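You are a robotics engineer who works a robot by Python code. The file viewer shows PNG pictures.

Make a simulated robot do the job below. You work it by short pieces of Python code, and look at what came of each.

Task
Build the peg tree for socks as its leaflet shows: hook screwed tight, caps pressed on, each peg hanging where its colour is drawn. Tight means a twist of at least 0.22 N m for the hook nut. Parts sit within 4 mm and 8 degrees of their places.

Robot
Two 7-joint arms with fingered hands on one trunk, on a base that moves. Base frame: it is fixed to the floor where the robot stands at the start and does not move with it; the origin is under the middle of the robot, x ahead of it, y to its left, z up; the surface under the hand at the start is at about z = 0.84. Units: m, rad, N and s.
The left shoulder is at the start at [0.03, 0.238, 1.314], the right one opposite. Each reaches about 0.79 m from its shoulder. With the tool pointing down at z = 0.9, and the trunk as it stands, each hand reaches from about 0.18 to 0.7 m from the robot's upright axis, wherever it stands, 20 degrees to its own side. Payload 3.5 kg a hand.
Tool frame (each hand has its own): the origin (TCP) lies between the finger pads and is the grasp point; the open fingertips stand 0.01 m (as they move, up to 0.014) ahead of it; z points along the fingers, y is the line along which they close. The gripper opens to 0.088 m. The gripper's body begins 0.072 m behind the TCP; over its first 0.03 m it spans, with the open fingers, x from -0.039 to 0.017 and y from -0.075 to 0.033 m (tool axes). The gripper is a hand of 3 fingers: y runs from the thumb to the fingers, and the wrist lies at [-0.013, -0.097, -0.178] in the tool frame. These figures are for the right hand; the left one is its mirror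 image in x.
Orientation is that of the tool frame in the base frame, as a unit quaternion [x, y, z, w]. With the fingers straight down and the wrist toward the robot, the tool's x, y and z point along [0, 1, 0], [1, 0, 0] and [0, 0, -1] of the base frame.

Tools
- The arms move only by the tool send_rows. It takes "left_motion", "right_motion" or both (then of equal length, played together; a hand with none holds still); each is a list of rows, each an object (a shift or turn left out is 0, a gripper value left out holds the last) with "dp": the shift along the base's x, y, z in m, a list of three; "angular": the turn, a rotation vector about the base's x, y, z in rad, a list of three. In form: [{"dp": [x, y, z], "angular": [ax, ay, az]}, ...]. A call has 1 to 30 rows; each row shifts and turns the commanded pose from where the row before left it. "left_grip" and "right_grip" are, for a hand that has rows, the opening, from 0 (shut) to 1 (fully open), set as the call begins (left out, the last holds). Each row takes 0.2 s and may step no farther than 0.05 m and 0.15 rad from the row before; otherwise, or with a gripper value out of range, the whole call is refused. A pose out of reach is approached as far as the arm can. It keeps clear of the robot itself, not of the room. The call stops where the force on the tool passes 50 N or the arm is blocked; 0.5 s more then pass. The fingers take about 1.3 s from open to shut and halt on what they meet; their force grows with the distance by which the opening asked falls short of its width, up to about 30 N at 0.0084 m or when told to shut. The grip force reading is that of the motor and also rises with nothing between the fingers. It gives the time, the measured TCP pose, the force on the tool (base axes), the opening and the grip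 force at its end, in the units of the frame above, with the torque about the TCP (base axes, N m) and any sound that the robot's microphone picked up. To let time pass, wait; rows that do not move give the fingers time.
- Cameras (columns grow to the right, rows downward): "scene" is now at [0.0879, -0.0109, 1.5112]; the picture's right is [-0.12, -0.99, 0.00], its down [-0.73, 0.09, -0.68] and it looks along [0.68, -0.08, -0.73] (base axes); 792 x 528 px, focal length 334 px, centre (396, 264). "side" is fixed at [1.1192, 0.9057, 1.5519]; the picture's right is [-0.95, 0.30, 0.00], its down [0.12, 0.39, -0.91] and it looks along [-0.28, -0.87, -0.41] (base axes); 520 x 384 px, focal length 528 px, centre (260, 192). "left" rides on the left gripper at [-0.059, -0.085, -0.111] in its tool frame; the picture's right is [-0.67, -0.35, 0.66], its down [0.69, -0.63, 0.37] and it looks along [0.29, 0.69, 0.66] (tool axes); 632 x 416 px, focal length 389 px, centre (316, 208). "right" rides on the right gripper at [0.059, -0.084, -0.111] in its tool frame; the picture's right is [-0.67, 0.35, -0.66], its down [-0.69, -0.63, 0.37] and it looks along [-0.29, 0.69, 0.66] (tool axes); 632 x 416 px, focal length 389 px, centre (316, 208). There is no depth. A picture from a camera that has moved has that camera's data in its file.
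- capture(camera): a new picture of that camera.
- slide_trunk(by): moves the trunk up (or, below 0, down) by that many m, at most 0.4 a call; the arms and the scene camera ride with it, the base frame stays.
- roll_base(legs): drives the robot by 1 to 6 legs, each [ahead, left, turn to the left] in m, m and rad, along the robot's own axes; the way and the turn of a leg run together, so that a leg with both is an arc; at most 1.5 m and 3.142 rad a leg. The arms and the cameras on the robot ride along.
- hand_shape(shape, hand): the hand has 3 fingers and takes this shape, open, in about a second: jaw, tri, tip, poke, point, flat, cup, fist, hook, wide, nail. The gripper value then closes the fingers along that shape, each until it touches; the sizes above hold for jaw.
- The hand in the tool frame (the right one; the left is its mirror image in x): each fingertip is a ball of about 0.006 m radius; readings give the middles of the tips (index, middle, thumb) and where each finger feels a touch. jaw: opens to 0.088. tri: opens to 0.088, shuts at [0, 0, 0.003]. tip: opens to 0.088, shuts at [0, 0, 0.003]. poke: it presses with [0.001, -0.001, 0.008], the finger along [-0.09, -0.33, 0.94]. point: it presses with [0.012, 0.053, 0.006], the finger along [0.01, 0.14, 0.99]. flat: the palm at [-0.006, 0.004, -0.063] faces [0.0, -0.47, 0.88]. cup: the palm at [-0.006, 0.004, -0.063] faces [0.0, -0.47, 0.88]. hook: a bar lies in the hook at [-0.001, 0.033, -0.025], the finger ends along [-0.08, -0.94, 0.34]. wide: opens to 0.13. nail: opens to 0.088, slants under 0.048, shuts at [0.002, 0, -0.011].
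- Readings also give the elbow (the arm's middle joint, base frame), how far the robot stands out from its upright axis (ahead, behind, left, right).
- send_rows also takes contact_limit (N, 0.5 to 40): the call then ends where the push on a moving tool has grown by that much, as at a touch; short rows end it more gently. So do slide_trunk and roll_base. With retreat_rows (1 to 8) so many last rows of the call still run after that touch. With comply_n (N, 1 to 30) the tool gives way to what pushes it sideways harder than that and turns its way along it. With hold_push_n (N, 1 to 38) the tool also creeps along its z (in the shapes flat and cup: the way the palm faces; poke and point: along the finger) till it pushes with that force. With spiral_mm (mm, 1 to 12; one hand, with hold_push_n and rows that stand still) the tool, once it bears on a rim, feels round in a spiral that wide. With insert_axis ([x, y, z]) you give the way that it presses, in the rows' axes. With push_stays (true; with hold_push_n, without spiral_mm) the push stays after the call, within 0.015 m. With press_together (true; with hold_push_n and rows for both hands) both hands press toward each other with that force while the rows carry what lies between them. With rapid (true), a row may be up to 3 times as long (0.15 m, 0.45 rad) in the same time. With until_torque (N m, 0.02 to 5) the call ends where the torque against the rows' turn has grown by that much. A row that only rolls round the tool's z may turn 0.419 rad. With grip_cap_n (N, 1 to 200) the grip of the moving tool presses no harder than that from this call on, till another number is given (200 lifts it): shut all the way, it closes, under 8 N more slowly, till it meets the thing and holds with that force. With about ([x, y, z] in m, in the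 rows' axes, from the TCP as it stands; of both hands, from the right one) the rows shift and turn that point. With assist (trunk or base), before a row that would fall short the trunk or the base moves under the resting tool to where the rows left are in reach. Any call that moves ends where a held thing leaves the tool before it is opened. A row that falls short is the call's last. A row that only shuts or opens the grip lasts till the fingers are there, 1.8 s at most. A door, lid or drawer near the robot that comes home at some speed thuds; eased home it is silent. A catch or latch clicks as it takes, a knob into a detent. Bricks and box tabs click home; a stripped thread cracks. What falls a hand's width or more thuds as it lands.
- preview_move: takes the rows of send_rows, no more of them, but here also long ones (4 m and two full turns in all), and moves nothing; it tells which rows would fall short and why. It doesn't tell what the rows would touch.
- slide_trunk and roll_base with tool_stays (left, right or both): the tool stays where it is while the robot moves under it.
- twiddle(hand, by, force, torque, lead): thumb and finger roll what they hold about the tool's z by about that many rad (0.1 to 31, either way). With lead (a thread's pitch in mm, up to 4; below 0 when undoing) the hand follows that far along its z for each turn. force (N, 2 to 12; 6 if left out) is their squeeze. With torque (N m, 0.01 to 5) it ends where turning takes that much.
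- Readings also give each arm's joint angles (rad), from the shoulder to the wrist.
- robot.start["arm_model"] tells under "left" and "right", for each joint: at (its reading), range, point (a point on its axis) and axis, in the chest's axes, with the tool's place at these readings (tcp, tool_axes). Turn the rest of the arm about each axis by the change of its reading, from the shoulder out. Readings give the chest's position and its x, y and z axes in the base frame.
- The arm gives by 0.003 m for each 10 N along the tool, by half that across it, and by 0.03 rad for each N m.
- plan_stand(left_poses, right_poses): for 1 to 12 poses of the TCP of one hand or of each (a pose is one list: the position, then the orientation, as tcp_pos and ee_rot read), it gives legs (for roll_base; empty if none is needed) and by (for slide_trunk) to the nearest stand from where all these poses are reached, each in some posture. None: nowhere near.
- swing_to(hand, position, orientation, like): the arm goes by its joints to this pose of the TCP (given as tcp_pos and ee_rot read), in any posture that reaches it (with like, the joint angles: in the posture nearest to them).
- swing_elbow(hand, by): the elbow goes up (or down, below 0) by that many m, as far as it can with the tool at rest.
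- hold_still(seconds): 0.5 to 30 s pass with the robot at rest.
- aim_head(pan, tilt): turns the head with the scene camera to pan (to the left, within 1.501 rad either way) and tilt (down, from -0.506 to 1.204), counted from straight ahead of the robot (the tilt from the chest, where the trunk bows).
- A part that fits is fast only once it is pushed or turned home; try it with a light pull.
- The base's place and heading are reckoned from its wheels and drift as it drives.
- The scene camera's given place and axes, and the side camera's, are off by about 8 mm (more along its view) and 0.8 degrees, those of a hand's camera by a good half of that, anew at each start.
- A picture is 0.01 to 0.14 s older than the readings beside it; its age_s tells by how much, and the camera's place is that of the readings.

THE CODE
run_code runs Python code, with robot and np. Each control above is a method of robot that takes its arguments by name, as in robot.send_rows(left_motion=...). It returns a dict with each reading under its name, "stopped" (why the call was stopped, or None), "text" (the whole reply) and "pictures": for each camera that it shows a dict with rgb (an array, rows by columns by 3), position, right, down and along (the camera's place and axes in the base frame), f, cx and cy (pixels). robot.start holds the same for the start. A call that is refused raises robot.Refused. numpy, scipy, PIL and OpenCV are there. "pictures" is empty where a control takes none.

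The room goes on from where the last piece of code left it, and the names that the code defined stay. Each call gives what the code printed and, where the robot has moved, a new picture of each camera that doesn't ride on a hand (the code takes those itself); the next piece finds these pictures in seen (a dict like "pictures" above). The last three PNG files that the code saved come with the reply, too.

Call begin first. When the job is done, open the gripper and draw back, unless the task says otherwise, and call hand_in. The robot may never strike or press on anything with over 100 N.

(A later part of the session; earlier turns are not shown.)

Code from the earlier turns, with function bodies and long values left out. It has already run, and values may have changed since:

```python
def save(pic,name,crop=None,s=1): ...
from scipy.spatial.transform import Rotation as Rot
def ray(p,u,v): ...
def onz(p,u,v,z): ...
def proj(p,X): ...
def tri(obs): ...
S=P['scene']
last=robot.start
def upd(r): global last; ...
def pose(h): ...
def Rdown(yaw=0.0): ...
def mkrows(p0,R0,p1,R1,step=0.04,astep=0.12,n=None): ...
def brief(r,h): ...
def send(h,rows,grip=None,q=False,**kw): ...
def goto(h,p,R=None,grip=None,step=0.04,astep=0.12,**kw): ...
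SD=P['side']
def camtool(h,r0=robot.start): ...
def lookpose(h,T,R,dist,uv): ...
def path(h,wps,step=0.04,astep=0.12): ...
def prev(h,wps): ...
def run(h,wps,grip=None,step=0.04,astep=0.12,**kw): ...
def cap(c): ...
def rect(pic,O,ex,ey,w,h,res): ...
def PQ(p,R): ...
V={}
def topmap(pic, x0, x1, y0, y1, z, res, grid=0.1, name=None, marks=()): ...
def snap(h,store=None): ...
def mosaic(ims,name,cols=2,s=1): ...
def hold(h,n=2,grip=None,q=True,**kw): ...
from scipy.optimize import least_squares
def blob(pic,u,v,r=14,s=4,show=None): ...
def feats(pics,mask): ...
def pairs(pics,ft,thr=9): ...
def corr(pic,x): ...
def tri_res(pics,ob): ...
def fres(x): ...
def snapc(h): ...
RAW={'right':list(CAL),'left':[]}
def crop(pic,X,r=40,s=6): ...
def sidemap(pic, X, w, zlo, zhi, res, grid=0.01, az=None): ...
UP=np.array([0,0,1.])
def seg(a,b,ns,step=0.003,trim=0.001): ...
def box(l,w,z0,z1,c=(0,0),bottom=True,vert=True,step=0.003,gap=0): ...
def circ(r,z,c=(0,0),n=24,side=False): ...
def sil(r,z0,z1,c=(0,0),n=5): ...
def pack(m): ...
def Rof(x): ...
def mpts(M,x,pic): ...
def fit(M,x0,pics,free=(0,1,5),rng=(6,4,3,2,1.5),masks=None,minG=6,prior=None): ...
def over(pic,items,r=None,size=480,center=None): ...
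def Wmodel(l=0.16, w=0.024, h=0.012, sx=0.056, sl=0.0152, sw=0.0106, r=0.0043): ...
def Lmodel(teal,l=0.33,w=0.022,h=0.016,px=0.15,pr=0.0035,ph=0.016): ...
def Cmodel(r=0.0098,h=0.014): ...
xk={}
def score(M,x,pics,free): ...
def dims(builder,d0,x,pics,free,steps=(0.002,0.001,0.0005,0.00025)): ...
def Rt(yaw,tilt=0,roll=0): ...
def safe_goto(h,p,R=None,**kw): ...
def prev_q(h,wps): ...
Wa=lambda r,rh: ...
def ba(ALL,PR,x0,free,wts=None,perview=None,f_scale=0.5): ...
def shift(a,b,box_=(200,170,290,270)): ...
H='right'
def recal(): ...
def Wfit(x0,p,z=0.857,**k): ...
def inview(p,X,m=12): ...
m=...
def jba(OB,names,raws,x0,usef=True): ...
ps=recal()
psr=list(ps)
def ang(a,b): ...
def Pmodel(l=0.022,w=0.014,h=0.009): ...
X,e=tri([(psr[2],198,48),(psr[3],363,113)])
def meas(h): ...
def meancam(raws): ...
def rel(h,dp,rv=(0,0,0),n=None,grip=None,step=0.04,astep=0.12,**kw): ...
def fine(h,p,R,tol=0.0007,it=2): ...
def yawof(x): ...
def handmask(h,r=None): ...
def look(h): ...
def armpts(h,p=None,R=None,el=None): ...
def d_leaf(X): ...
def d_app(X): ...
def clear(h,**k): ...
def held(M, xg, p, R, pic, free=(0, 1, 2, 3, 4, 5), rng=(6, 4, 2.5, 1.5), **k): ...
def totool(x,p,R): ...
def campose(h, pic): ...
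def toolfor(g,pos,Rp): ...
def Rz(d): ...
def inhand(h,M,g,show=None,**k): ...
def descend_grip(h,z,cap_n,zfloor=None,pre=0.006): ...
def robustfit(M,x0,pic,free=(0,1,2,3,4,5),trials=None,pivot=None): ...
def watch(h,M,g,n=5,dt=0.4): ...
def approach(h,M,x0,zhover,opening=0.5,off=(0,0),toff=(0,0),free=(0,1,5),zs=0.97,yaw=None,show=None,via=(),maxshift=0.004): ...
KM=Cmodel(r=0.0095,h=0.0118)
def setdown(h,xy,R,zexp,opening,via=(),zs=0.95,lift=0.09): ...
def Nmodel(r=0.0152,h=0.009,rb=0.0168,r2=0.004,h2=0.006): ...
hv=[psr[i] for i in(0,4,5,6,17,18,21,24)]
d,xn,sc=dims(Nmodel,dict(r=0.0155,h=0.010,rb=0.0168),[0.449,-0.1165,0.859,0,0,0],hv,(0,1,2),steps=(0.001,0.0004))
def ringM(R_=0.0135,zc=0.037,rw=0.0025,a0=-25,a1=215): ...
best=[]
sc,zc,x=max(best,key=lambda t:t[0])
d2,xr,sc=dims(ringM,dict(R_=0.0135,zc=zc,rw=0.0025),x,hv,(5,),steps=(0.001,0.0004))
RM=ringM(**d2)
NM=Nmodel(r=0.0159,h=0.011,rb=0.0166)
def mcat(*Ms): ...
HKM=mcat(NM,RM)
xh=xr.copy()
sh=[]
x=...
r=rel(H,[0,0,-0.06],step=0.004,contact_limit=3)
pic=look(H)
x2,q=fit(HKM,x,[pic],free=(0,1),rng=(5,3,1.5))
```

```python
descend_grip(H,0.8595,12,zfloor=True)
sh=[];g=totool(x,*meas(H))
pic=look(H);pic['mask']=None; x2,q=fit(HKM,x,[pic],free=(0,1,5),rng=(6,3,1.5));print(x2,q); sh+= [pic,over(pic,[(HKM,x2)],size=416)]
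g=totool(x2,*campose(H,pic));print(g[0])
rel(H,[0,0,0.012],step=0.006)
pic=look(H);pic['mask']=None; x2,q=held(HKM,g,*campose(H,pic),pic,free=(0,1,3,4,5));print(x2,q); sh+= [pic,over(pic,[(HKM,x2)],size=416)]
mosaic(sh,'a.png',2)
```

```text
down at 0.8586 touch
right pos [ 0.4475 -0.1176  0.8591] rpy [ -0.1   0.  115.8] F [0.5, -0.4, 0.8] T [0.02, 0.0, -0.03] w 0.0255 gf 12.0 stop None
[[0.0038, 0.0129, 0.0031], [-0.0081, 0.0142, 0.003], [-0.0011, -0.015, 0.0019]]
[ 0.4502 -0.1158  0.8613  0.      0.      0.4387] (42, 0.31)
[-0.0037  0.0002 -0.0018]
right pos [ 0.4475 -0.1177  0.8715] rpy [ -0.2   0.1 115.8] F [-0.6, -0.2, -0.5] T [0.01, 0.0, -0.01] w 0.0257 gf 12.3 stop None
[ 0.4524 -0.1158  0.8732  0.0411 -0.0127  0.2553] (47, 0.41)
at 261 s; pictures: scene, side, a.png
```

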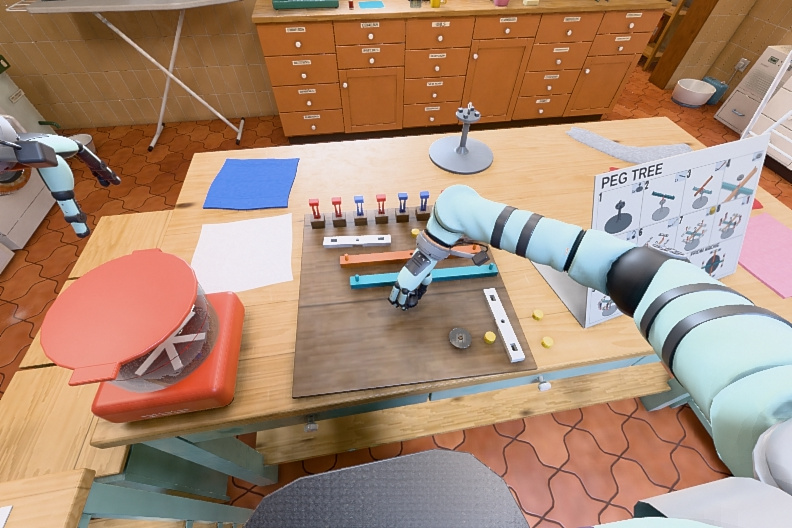

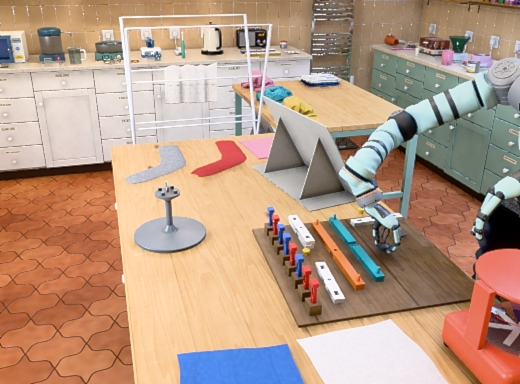

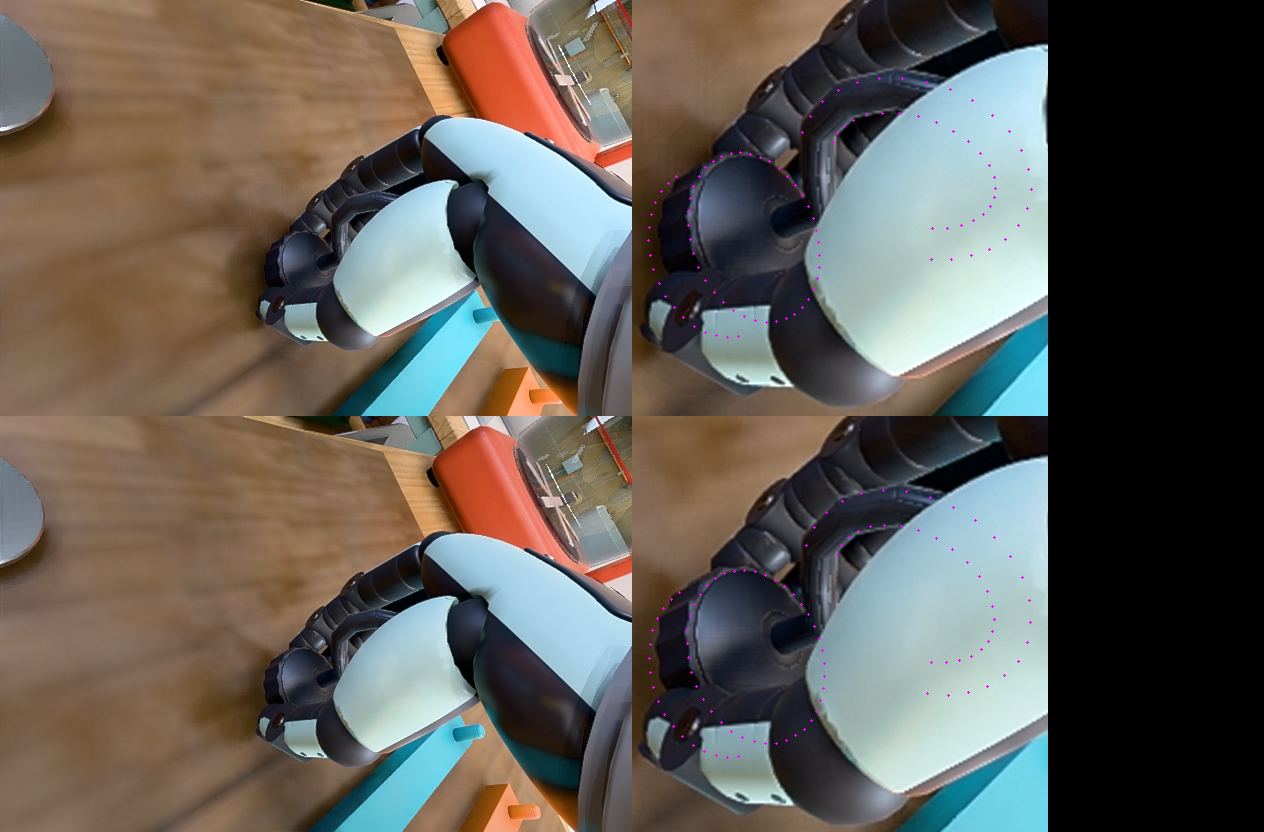

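```python
rel(H,[0,0,0.08],step=0.025,q=True)
setdown(H,[0.562,0.066],Rt(25),0.8595,0.6,via=[([0.47,-0.05,0.96],Rt(70))],lift=0.10)
pic=look(H)
x,q=fit(HKM,[0.563,0.064,0.8613,0,0,np.radians(25.8-90.8)],[pic],free=(0,1,5),rng=(10,6,3,1.5));print(x,q,np.degrees(x[5]));xh=x
mosaic([pic,over(pic,[(HKM,x)],size=416)],'a.png',2)
```

```text
leaf 0.205 app 0.097 elbow [0.3249, -0.2342, 1.1462]
leaf 0.221 app 0.091 elbow [0.3125, -0.2105, 1.111]
set at [0.5632, 0.0676, 0.8581] True
[ 0.5642  0.0649  0.8613  0.      0.     -1.0554] (82, 0.45) -60.469888856372805
at 273 s; pictures: scene, side, a.png
```

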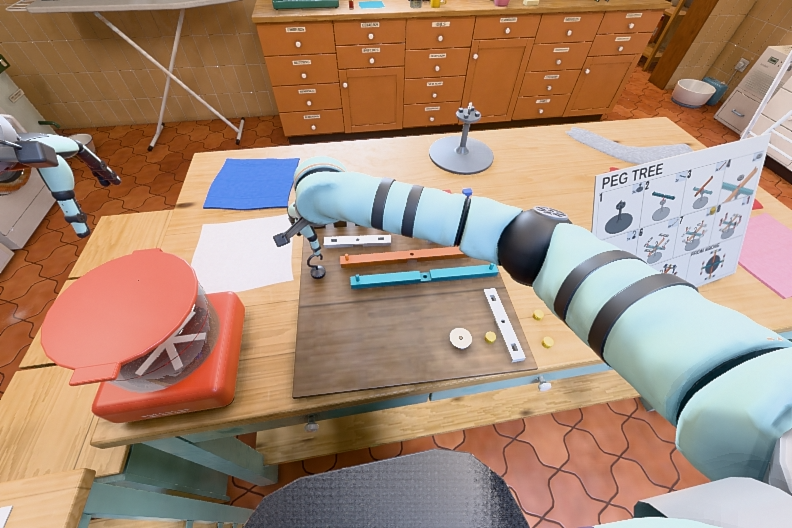

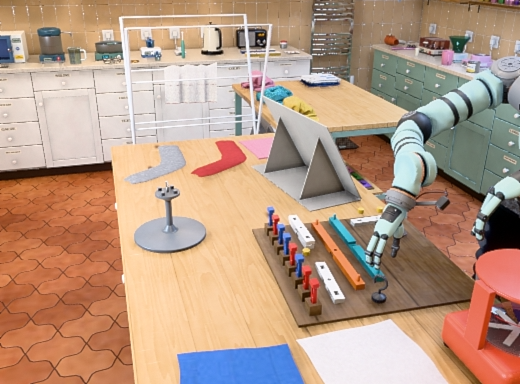

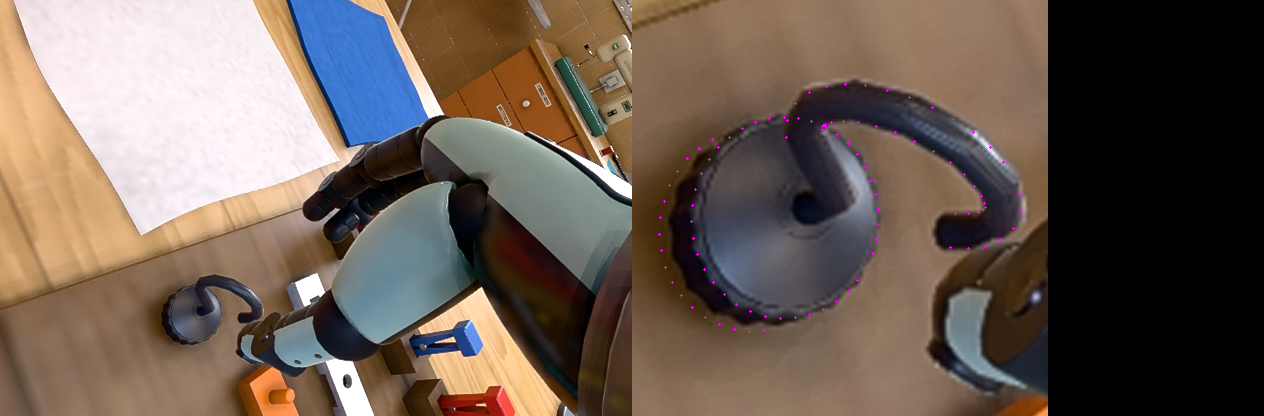

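```python
def Rside(az,tilt):
    a,t=np.radians(az),np.radians(tilt);z=np.array([np.cos(t)*np.cos(a),np.cos(t)*np.sin(a),-np.sin(t)]);y=np.array([np.sin(a),-np.cos(a),0]);return Rot.from_matrix(np.array([np.cross(y,z),y,z]).T)
for az,t in((15,35),(15,25)):
    print(robot.plan_stand(right_poses=[PQ([0.962,-0.405,0.91],Rside(az,t)),PQ([0.962,-0.405,1.03],Rside(az,t))])['text'])
sc_=seen['scene']
for z in(0.2,0.3,0.4): print(z,onz(sc_,430,448,z),onz(sc_,500,475,z),onz(sc_,270,490,z))
for u,v in((481,235),(485,215),(490,185)):
    o,d=ray(SD,u,v); print([ (o+d*(y-o[1])/d[1]).round(3) for y in(0.0,-0.08)])
print(tri([(S,327,455),(sc_,311,425)]), tri([(V['c'],932/1.3,609/1.3),(S,757,412),(sc_,741,349)]))
mosaic([crop(ps[2],[0.962,-0.405,0.93],60,5)]+[crop(RAW['right'][i],[0.962,-0.405,0.93],75,4) for i in range(len(RAW['right'])) if np.linalg.norm(RAW['right'][i]['tcp']-[0.618,-0.301,0.97])<0.02],'a.png',2)
```

```text
legs: [[0.075, -0.375, 0.0], [0.0, 0.0, 1.571]]
by: -0.1
legs: [[0.075, -0.375, 0.0], [0.0, 0.0, 1.571]]
by: -0.2
0.2 [ 0.2817 -0.1811  0.2   ] [ 0.1643 -0.3791  0.2   ] [0.2678 0.3319 0.2   ]
0.3 [ 0.2672 -0.1677  0.3   ] [ 0.1594 -0.3497  0.3   ] [0.2545 0.3039 0.3   ]
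0.4 [ 0.2528 -0.1543  0.4   ] [ 0.1544 -0.3204  0.4   ] [0.2412 0.2759 0.4   ]
[array([0.276, 0.   , 0.943]), array([ 0.202, -0.08 ,  0.889])]
[array([0.276, 0.   , 0.996]), array([ 0.201, -0.08 ,  0.947])]
[array([0.278, 0.   , 1.074]), array([ 0.204, -0.08 ,  1.031])]
(array([0.2729, 0.0987, 0.7887]), [array([ 0.3, -0.9]), array([-0.3,  1. ])]) (array([ 0.2483, -0.8163,  0.7686]), [array([-1.1, -1. ]), array([-0.3, -0.1]), array([1.1, 1.1])])
at 273 s; pictures: scene, side, a.png
```

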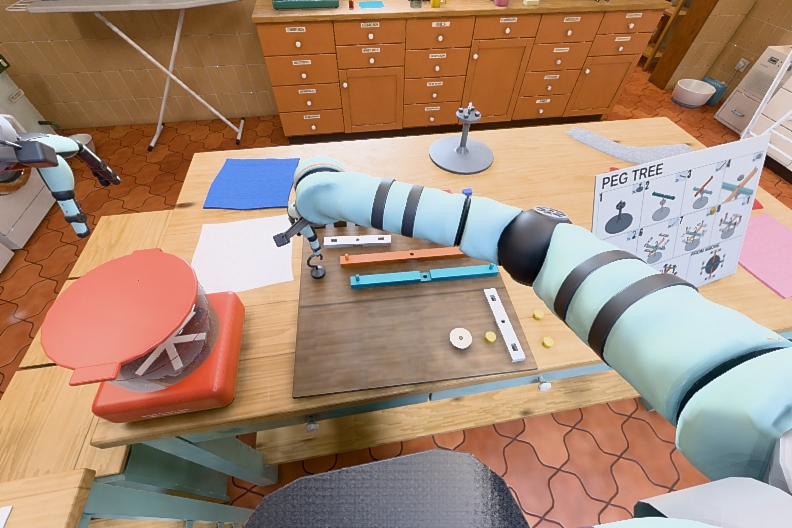

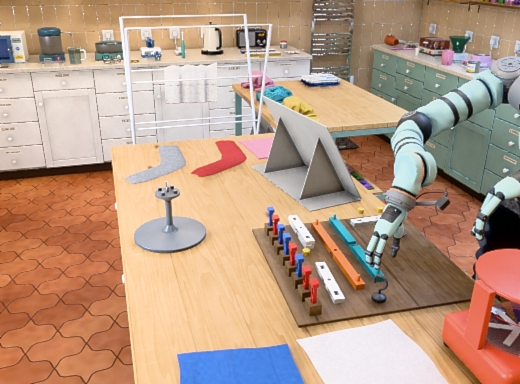

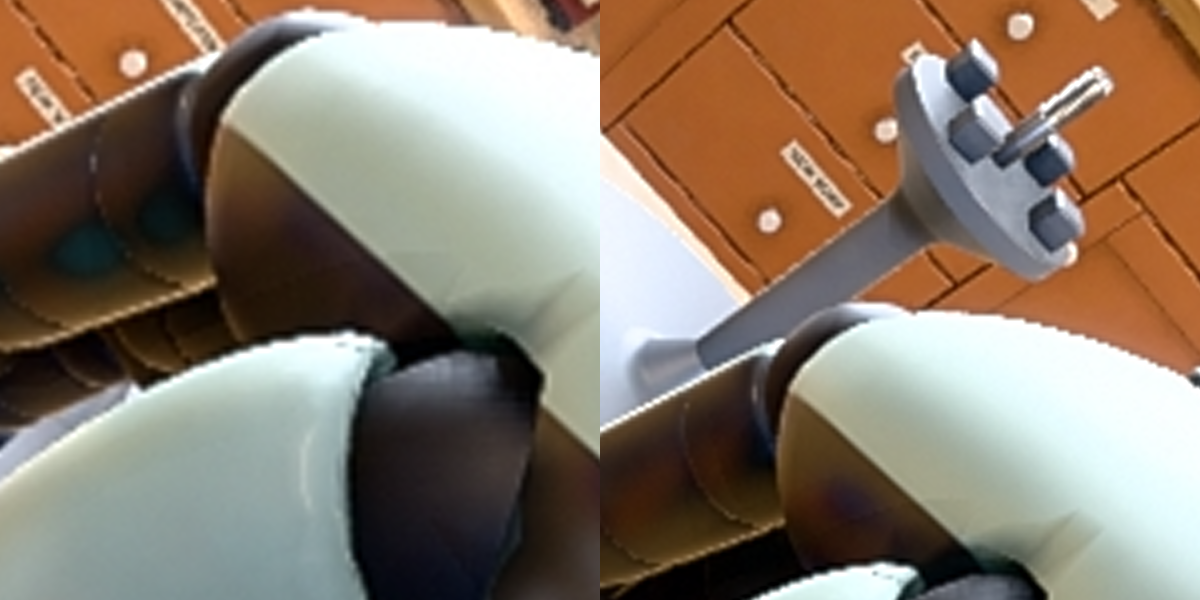

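```python
run(H,[([0.52,0.0,1.04],Rt(15)),([0.42,-0.22,1.09],Rt(0))])
r=upd(robot.slide_trunk(by=0.06))
print(prev_q('left',[([0.40,0.25,1.2],Rt(0))]))
goto('left',[0.40,0.25,1.2],Rt(0))
print(last['left_elbow'],last['right_elbow'],last['right_tcp_pos'],last['stands out'])
r=upd(robot.roll_base(legs=[[0,0,0.8]])); print(r['stopped'],r['robot x, y, heading'],r['left_tcp_pos'],r['right_tcp_pos'])
```

```text
right pos [ 0.4229 -0.2198  1.0888] rpy [ 0.1 -0.1  0.2] F [0.2, 0.1, 0.6] T [-0.02, -0.01, 0.02] w 0.0535 gf 0.1 stop None
every row is in reach
left fingertips at the last pose, as now bent (base frame): [[0.448, 0.246, 1.199], [0.449, 0.26, 1.198], [0.349, 0.251, 1.2]]
left pos [0.4008 0.2519 1.2012] rpy [0.1 0.1 0. ] F [-1.4, 0.9, -0.2] T [-0.04, 0.0, -0.01] w 0.0878 gf 0.0 stop None
[0.1566, 0.5101, 1.359] [0.1971, -0.4942, 1.3194] [0.4199, -0.2202, 1.1493] [0.479, 0.23, 0.574, 0.552]
None [0.0033, -0.0022, 0.767] [0.1114, 0.4607, 1.2017] [0.4544, 0.135, 1.149]
at 281 s; pictures: scene, side
```

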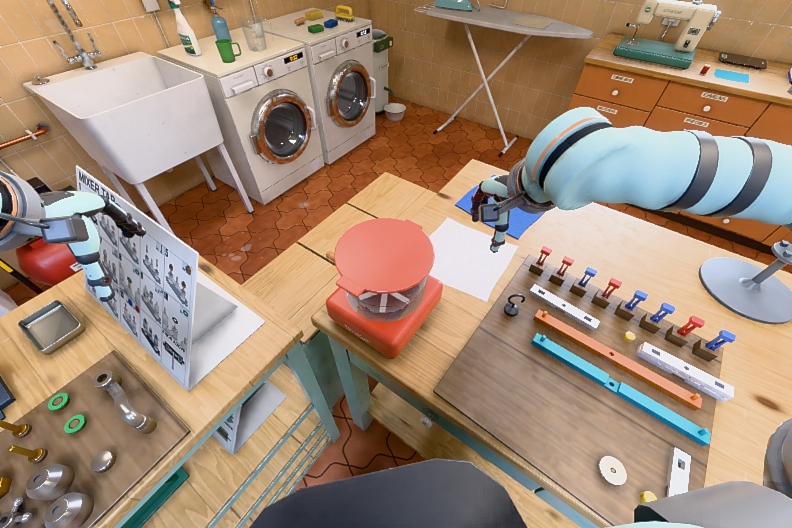

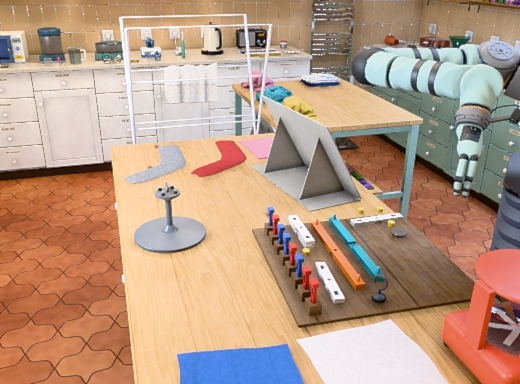

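```python
def base_to(x=None,y=None,th=None,**kw):
    bx,by,bt=last['robot x, y, heading'];legs=[]
    if x is not None:
        d=Rot.from_euler('z',-bt).apply([x-bx,y-by,0]);legs.append([float(d[0]),float(d[1]),0])
    if th is not None: legs.append([0,0,float(th-bt)])
    r=upd(robot.roll_base(legs=legs,**kw)); print('base',r['robot x, y, heading'],r['stopped'],r['left_tcp_pos'],r['right_tcp_pos']); return r
base_to(0.0,-0.15,1.571)
base_to(0.0,-0.33)
r=upd(robot.aim_head(pan=-1.45,tilt=0.95))
print(last['stands out'],last['right_elbow'],last['chest position'])
```

```text
base [-0.0035, -0.1473, 1.567] None [-0.2552, 0.2547, 1.2023] [0.2183, 0.2733, 1.1489]
base [-0.0009, -0.3275, 1.571] None [-0.2511, 0.0759, 1.1985] [0.2211, 0.0936, 1.1462]
[0.479, 0.242, 0.574, 0.552] [0.4931, -0.1353, 1.3206] [-0.0016, -0.354, 1.3028]
at 288 s; pictures: scene, side
```

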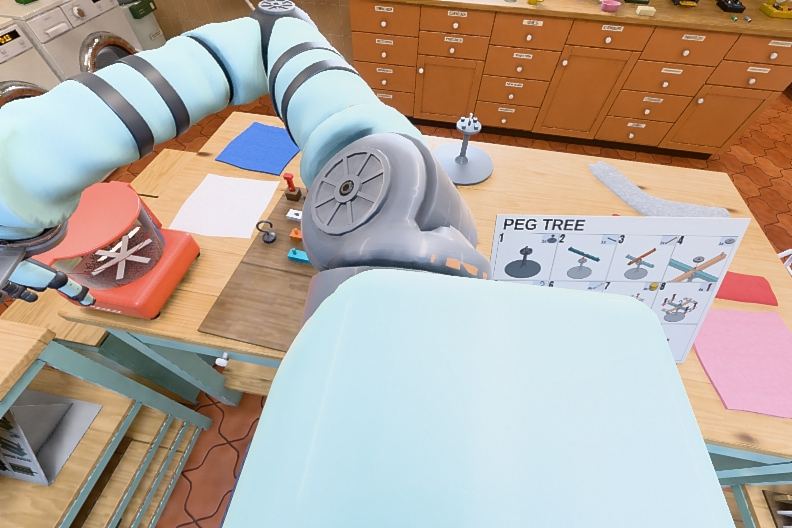

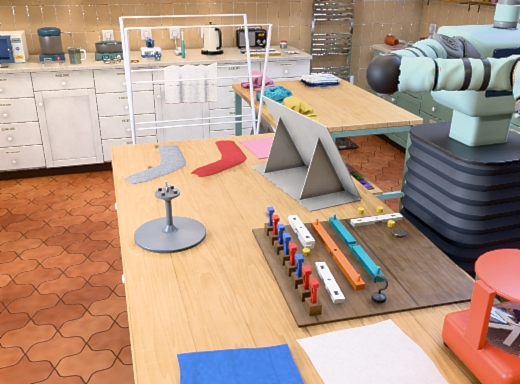

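```python
for u,v in((403,190),(408,140)):
    o,d=ray(SD,u,v); print([ (o+d*(y-o[1])/d[1]).round(3) for y in(-0.48,-0.52,-0.56)])
save(seen['side'],'a.png',(360,60,520,300),4)
wps=[([0.45,0.05,1.14],Rt(60)),([0.65,-0.12,1.12],Rt(20)),([0.76,-0.28,1.10],Rt(-10))]
prev(H,wps)
```

```text
[array([ 0.184, -0.48 ,  0.847]), array([ 0.157, -0.52 ,  0.827]), array([ 0.13 , -0.56 ,  0.807])]
[array([ 0.188, -0.48 ,  1.022]), array([ 0.161, -0.52 ,  1.006]), array([ 0.134, -0.56 ,  0.991])]
every row is in reach
right fingertips at the last pose, as now bent (base frame): [[0.793, -0.282, 1.095], [0.79, -0.295, 1.095], [0.728, -0.275, 1.095]]
at 288 s; pictures: scene, side, a.png
```

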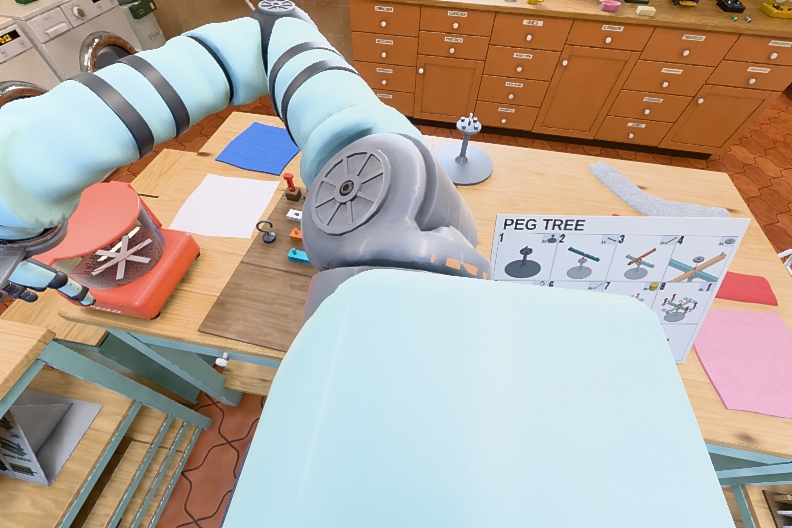

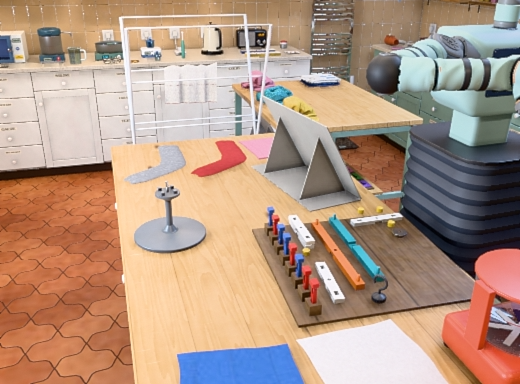

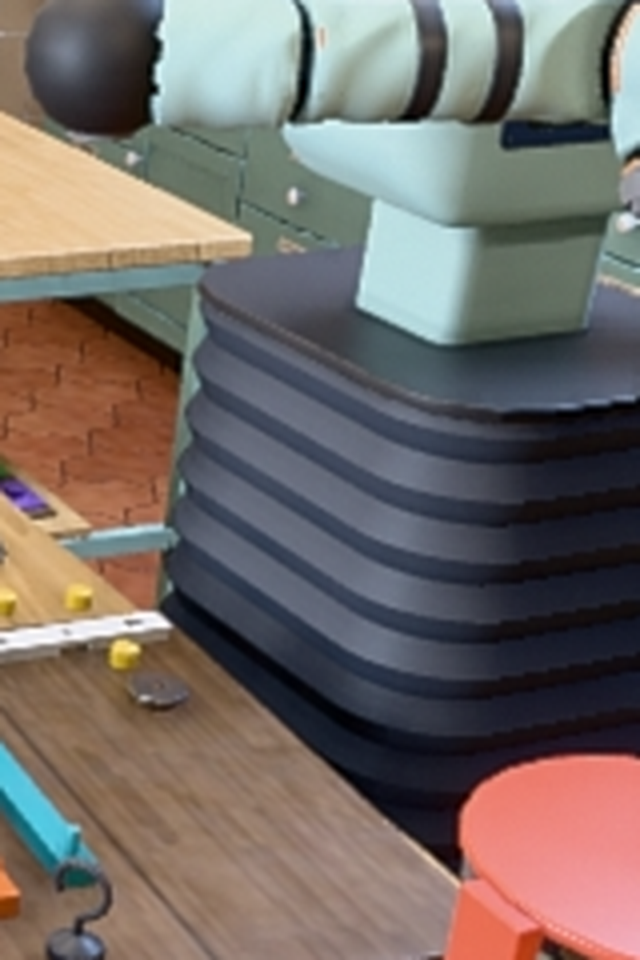

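```python
base_to(0.05,-0.33)
r=run(H,[([0.50,0.03,1.14],Rt(60)),([0.68,-0.14,1.12],Rt(15))],grip=0.7);print(clear(H))
safe_goto(H,[0.80,-0.33,1.08],Rt(-25));print(clear(H))
s1=look(H)
safe_goto(H,[0.86,-0.45,1.07],Rt(0,-12));print(clear(H))
s2=look(H)
mosaic([s1,s2],'a.png',2,1.3)
```

```text
base [0.0508, -0.3343, 1.565] None [-0.1954, 0.0667, 1.2022] [0.2768, 0.0851, 1.1481]
right pos [ 0.6731 -0.1393  1.1196] rpy [-0.3 -0.2 15. ] F [1.1, -0.7, -0.3] T [0.03, -0.01, -0.01] w 0.0619 gf 0.0 stop None
leaf 0.285 app 0.355 elbow [0.5204, -0.3779, 1.4948]
right pos [ 0.7999 -0.3301  1.0826] rpy [  0.1   0.1 -25. ] F [0.2, -0.7, -0.4] T [0.01, -0.01, 0.0] w 0.0619 gf 0.0 stop None
leaf 0.247 app 0.521 elbow [0.532, -0.3682, 1.4801]
right pos [ 0.8619 -0.4487  1.07  ] rpy [  0.3 -11.9  -0.2] F [0.1, 0.3, 0.3] T [0.02, 0.0, 0.0] w 0.0619 gf 0.0 stop None
leaf 0.210 app 0.645 elbow [0.5121, -0.4747, 1.4151]
at 298 s; pictures: scene, side, a.png
```

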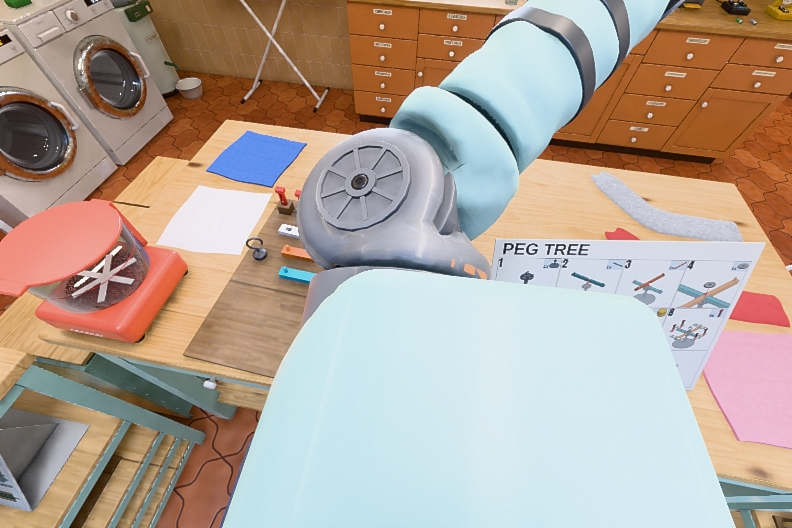

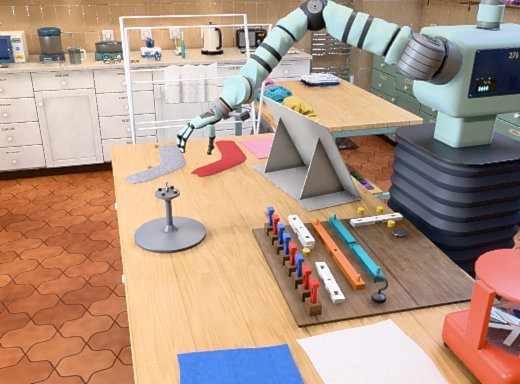

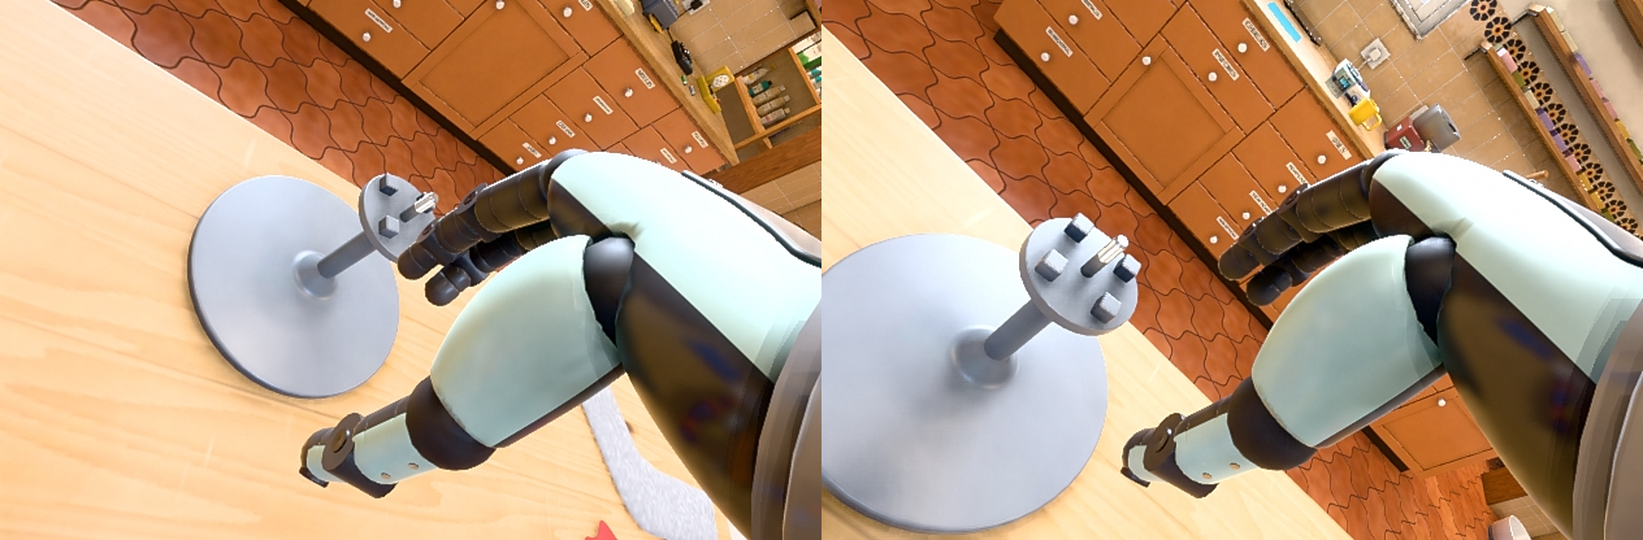

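```python
safe_goto(H,[0.93,-0.46,1.09],Rt(10,0));print(clear(H))
s3=look(H)
safe_goto(H,[0.86,-0.42,0.99],Rt(-10,-15));print(clear(H))
s4=look(H)
X,e=tri([(s1,430/1.3,199/1.3),(s2,(1122-822)/1.3,242/1.3)]);print(X,e)
mosaic([s3,s4,sidemap(s4,X,0.12,0.83,1.01,0.0004),topmap(s3,X[0]-0.05,X[0]+0.05,X[1]-0.05,X[1]+0.05,X[2]-0.025,0.00024,grid=0.01)],'a.png',2,1.3)
```

```text
right hand would fall short: row 1 (row 1: joint 2, 3 at its end (1 is at the shoulder); short by 0.065 m and 0.244 rad; another posture of the arm reaches the last pose; with assist the robot looks for a place from which the rows are in reach)
right fingertips at the last pose, as now bent (base frame): [[0.965, -0.451, 1.086], [0.968, -0.464, 1.086], [0.894, -0.468, 1.086]]
Traceback (most recent call last):
  File "code54", line 2, in <module>
    safe_goto(H,[0.93,-0.46,1.09],Rt(10,0));print(clear(H))
    ~~~~~~~~~^^^^^^^^^^^^^^^^^^^^^^^^^^^^^^
  File "code20", line 9, in safe_goto
    if 'fall short' in t: print(t); raise RuntimeError('not in reach')
                                    ^^^^^^^^^^^^^^^^^^^^^^^^^^^^^^^^^^
RuntimeError: not in reach
at 298 s; pictures: scene, side
```

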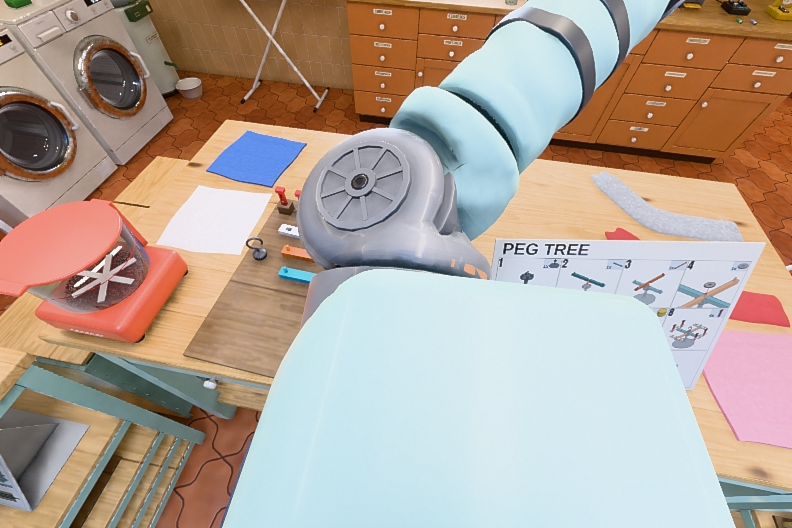

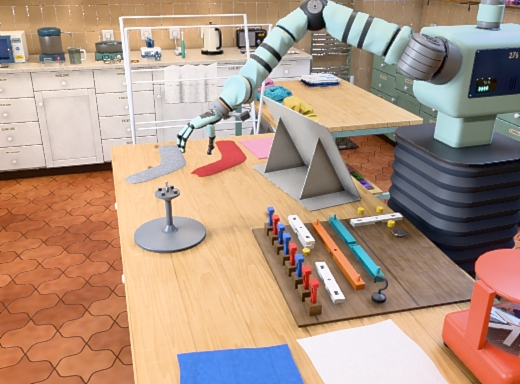

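```python
AM=robot.start['arm_model']
def fk(h,q,chest=None):
    m=AM[h];R=np.eye(3);t=np.zeros(3);pts=[];axs=[]
    for a,p,d in zip(m['axis'],m['point'],np.array(q)-m['at']):
        a=np.array(a);p=np.array(p);pts.append(R@p+t);axs.append(R@a)
        Rj=Rot.from_rotvec(a/np.linalg.norm(a)*d).as_matrix();t=R@(p-Rj@p)+t;R=R@Rj
    cp,cR=chest or (np.array(last['chest position']),np.array(last['chest axes']).T)
    P_=cp+cR@(R@np.array(m['tcp'])+t);Rt_=cR@R@np.array(m['tool_axes']).T
    return P_,Rt_,np.array(pts)@cR.T+cp,np.array(axs)@cR.T
def ik(h,p,R,q0,chest=None,wq=0.002):
    lo,hi=np.array(AM[h]['range']).T;Rm=R.as_matrix()
    def res(q):
        P_,R_,_,_=fk(h,q,chest);return np.r_[P_-p,Rot.from_matrix(R_@Rm.T).as_rotvec()*0.2,(q-q0)*wq]
    so=least_squares(res,np.clip(q0,lo+0.03,hi-0.03),bounds=(lo+0.02,hi-0.02),max_nfev=60)
    return so.x,np.linalg.norm(so.fun[:6]),np.minimum(so.x-lo,hi-so.x).min(),fk(h,so.x,chest)[2][3]
def iks(h,p,R,n=14,chest=None):
    lo,hi=np.array(AM[h]['range']).T;rs=np.random.RandomState(1);out=[]
    for k in range(n):
        q,e,m,el=ik(h,np.array(p),R,lo+(hi-lo)*(0.15+0.7*rs.rand(7)),chest,wq=0.0005)
        if e<0.002: out.append((m,q,el))
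    return sorted(out,key=lambda t:-t[0])
q=last['right_joint angles'];print(q,fk(H,q)[0],last['right_tcp_pos'],fk(H,q)[2][3],last['right_elbow'])
X,e=tri([(s1,430/1.3,199/1.3),(s2,(1122-822)/1.3,242/1.3)]);print(X,e)
def Smodel(rh=0.034,zh=-0.028,th=0.005,rb=0.1,zb=-0.15,rs=0.008,rst=0.0037,lug=0.009,lo=0.0165,lh=0.009):
    m=circ(rh,zh,n=48)+circ(rh,zh-th,n=48,side=True)+circ(rb,zb,n=70)+sil(rs,-0.125,-0.06,n=8)+sil(rst,zh+0.003,-0.003,n=8)
    return pack(m)
d,xs,sc=dims(Smodel,dict(rh=0.034,zh=-0.028,th=0.005,rb=0.1,zb=-0.15,rs=0.008,rst=0.0037),np.r_[X,0,0,0],[s1,s2],(0,1),steps=(0.002,0.0007));print(d,xs)
mosaic([over(s1,[(Smodel(**d),xs)],size=500),over(s2,[(Smodel(**d),xs)],size=500,r=70,center=X-[0,0,0.04]),topmap(s2,X[0]-0.05,X[0]+0.05,X[1]-0.05,X[1]+0.05,X[2]+d['zh']+0.009,0.0002,grid=0.01)],'a.png',3)
```

```text
[1.302, 2.552, -2.541, 1.443, 0.29, -0.159, 2.26] [ 0.8629 -0.4512  1.0724] [0.862, -0.4482, 1.07] [ 0.5157 -0.4791  1.4158] [0.5134, -0.4739, 1.4149]
[ 0.9528 -0.4181  1.0002] [array([ 1.4, -1.6]), array([-2.3,  1.7])]
{'rh': 0.034, 'zh': -0.028, 'th': 0.0043, 'rb': 0.0987, 'zb': -0.15, 'rs': 0.0087, 'rst': 0.0037} [ 0.9508 -0.4182  1.0002  0.      0.      0.    ]
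at 298 s; pictures: a.png
```

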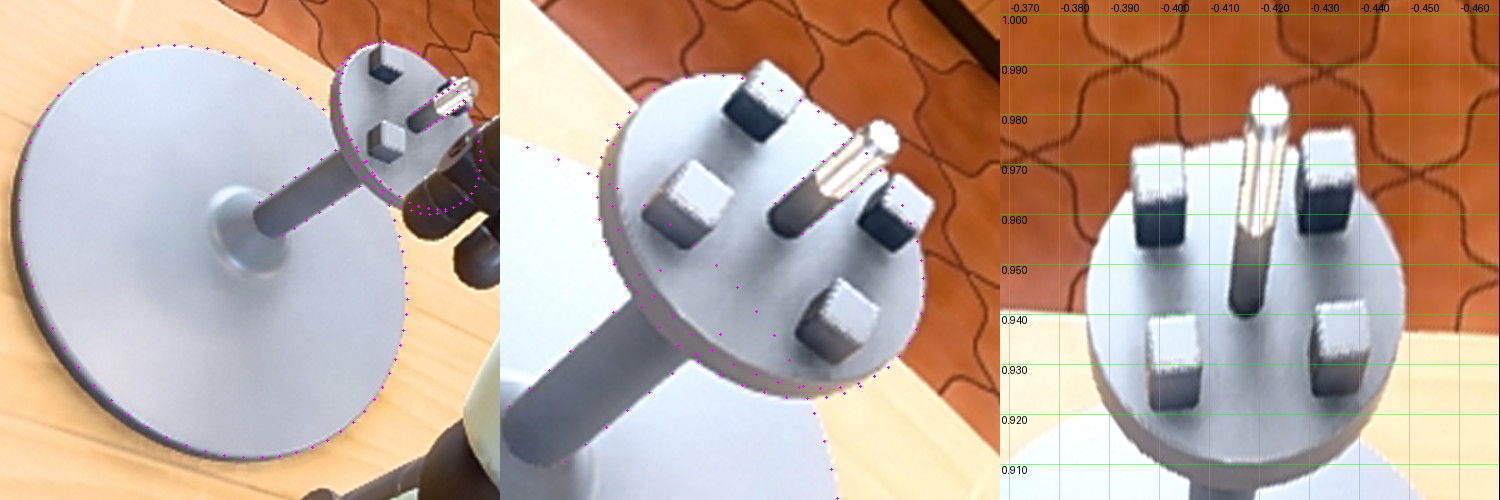

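```python
cp=np.array(last['chest position']);cR=np.array(last['chest axes']).T
for dz in(0,-0.1):
  for az,t in((15,35),(25,35),(15,25),(5,30)):
    R=Rside(az,t);p_=np.array([0.9508,-0.418,0.91])+R.apply([0,0,0.004])
    so=iks(H,p_,R,n=8,chest=(cp+[0,0,dz],cR))
    print(dz,az,t,[(round(m,2),q.round(2),el.round(2)) for m,q,el in so[:2]])
```

```text
0 15 35 [(np.float64(0.6), array([-0.13,  1.31, -1.44,  0.63,  0.96, -0.59, -2.35]), array([ 0.58, -0.35,  1.2 ])), (np.float64(0.59), array([ 0.05,  1.3 , -1.91,  0.63,  1.11, -0.48, -2.22]), array([ 0.58, -0.32,  1.2 ]))]
0 25 35 [(np.float64(0.61), array([ 0.01,  1.31, -1.95,  0.67,  0.56, -0.45, -1.74]), array([ 0.58, -0.33,  1.2 ])), (np.float64(0.58), array([ 0.02,  1.31, -1.99,  0.67,  0.56, -0.45, -1.72]), array([ 0.58, -0.33,  1.2 ]))]
0 15 25 [(np.float64(0.51), array([-0.18,  1.22, -1.26,  0.55,  0.7 , -0.73, -2.09]), array([ 0.57, -0.36,  1.18])), (np.float64(0.51), array([ 0.04,  1.21, -1.94,  0.55,  0.99, -0.62, -1.9 ]), array([ 0.57, -0.33,  1.17]))]
0 5 30 [(np.float64(0.39), array([-0.06,  1.2 , -1.4 ,  0.42, -2.3 ,  0.74,  0.27]), array([ 0.56, -0.33,  1.17])), (np.float64(0.39), array([ 0.02,  1.2 , -1.69,  0.42,  1.4 , -0.69, -2.47]), array([ 0.56, -0.33,  1.17]))]
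-0.1 15 35 [(np.float64(0.77), array([ 0.07,  1.7 , -1.8 ,  1.1 ,  0.87, -0.58, -2.09]), array([ 0.6 , -0.32,  1.22])), (np.float64(0.47), array([-0.4 ,  0.69,  1.17,  1.1 ,  0.02, -1.06,  2.53]), array([ 0.5 , -0.43,  1.01]))]
-0.1 25 35 [(np.float64(0.79), array([-0.03,  1.7 , -1.78,  1.13,  0.4 , -0.55, -1.71]), array([ 0.6 , -0.33,  1.22])), (np.float64(0.73), array([-0.42,  0.65,  1.26,  1.13,  0.11, -0.86,  2.22]), array([ 0.49, -0.44,  1.  ]))]
-0.1 15 25 [(np.float64(0.76), array([ 0.06,  1.64, -1.8 ,  1.11,  0.75, -0.77, -1.75]), array([ 0.6 , -0.32,  1.2 ])), (np.float64(0.53), array([ 0.22,  1.63, -2.03,  1.1 ,  0.76, -0.74, -1.69]), array([ 0.6 , -0.31,  1.2 ]))]
-0.1 5 30 [(np.float64(0.81), array([ 0.1 ,  1.66, -1.74,  1.04,  1.18, -0.76, -2.19]), array([ 0.6 , -0.32,  1.2 ])), (np.float64(0.74), array([ 0.15,  1.65, -1.83,  1.04,  1.19, -0.75, -2.18]), array([ 0.6 , -0.31,  1.2 ]))]
at 298 s; pictures: none, as the robot has not moved
```

```python
safe_goto(H,[0.79,-0.38,1.12],Rt(-10,-10))
r=upd(robot.slide_trunk(by=-0.07));print(r['right_tcp_pos'],r['right_elbow'],r['right_joint angles'])
RG=Rside(20,28);SC=np.array([0.9508,-0.418]);hz=np.array([np.cos(np.radians(20)),np.sin(np.radians(20)),0])
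PG=np.r_[SC,0.915]+RG.apply([0,0,0.004])
pre=PG-hz*0.10+[0,0,0.10]
prev(H,[(pre,RG),(PG-hz*0.08,RG),(PG,RG),(PG+[0,0,0.12],RG)])
print([(round(m,2),q.round(2),el.round(2)) for m,q,el in iks(H,pre,RG,n=10)[:4]])
```

```text
right pos [ 0.7911 -0.3834  1.1203] rpy [ -0.2 -10.   -9.8] F [-0.2, -0.3, 0.2] T [-0.01, 0.02, -0.02] w 0.0619 gf 0.0 stop None
[0.7897, -0.3818, 1.0507] [0.4909, -0.398, 1.4388] [0.648, 2.56, -2.058, 1.936, 0.541, -0.419, 2.601]
right hand would fall short: row 1, 2, 3, 4 (row 1: joint 2, 7 at its end (1 is at the shoulder); short by 0.083 m and 1.134 rad; another posture of the arm reaches the last pose; with assist the robot looks for a place from which the rows are in reach)
right fingertips at the last pose, as now bent (base frame): [[0.972, -0.449, 1.034], [0.966, -0.452, 1.022], [0.945, -0.381, 1.03]]
[(np.float64(0.72), array([-0.32,  0.32,  1.59,  1.75,  0.22, -1.13,  2.04]), array([ 0.41, -0.42,  0.98])), (np.float64(0.59), array([ 0.1 ,  0.41,  1.98,  1.74,  0.19, -1.07,  1.43]), array([ 0.44, -0.3 ,  0.97])), (np.float64(0.56), array([-0.14,  2.01, -1.76,  1.75,  0.35, -0.98, -1.26]), array([ 0.58, -0.31,  1.33])), (np.float64(0.35), array([ 0.36,  2.03, -2.22,  1.73,  0.33, -0.99, -1.33]), array([ 0.57, -0.32,  1.34]))]
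at 300 s; pictures: scene, side
```

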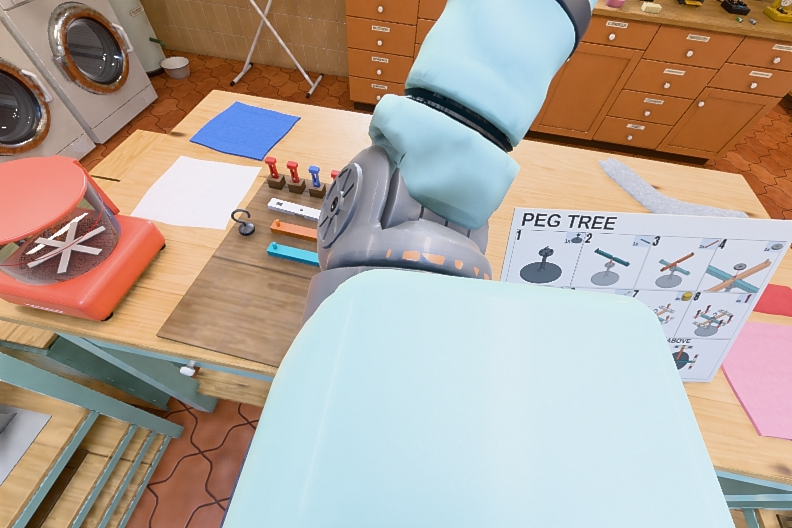

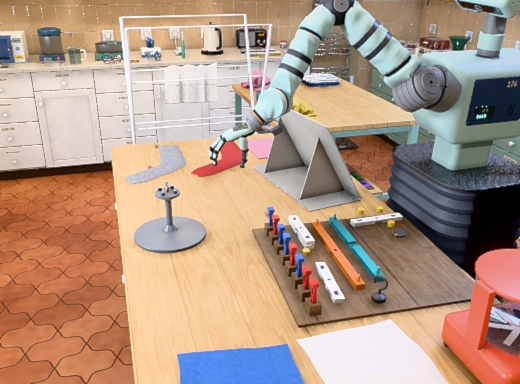

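```python
def simswing(h,q0,q1,n=15):
    lowest=9;dl=9;ds=9
    for t in np.linspace(0,1,n):
        q=np.array(q0)*(1-t)+np.array(q1)*t;P_,R_,pts,_=fk(h,q);R=Rot.from_matrix(R_)
        a=armpts(h,P_,R,pts[3])+[(P_+R.apply([0,s_*0.045,0]),0.012) for s_ in(1,-1)]
        lowest=min(lowest,min(c[2]-r for c,r in a));dl=min(dl,min(d_leaf(c)-r for c,r in a))
    return lowest,dl
safe_goto(H,[0.80,-0.34,1.14],Rt(-10,-20))
hi=np.array([0.84,-0.38,1.15])
q1,e,m,el=ik(H,hi,RG,np.array([-0.14,2.01,-1.76,1.75,0.35,-0.98,-1.26]));print(q1,e,m,el)
lw,dl=simswing(H,last['right_joint angles'],q1);print(lw,dl)
if e<0.002 and lw>1.05 and dl>0.08:
    r=upd(robot.swing_to(hand=H,position=hi.tolist(),orientation=RG.as_quat().tolist(),like=q1.tolist()));brief(r,H);print(r['right_joint angles'],r['right_elbow'])
    prev(H,[(pre,RG),(PG-hz*0.08,RG),(PG,RG),(PG+[0,0,0.12],RG)])
```

```text
right hand would fall short: row 1 (row 1: joint 2, 7 at its end (1 is at the shoulder); short by 0.063 m and 0.105 rad; another posture of the arm reaches the last pose; with assist the robot looks for a place from which the rows are in reach)
right fingertips at the last pose, as now bent (base frame): [[0.836, -0.342, 1.148], [0.834, -0.356, 1.148], [0.767, -0.334, 1.123]]
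Traceback (most recent call last):
  File "code58", line 9, in <module>
    safe_goto(H,[0.80,-0.34,1.14],Rt(-10,-20))
    ~~~~~~~~~^^^^^^^^^^^^^^^^^^^^^^^^^^^^^^^^^
  File "code20", line 9, in safe_goto
    if 'fall short' in t: print(t); raise RuntimeError('not in reach')
                                    ^^^^^^^^^^^^^^^^^^^^^^^^^^^^^^^^^^
RuntimeError: not in reach
at 300 s; pictures: scene, side
```

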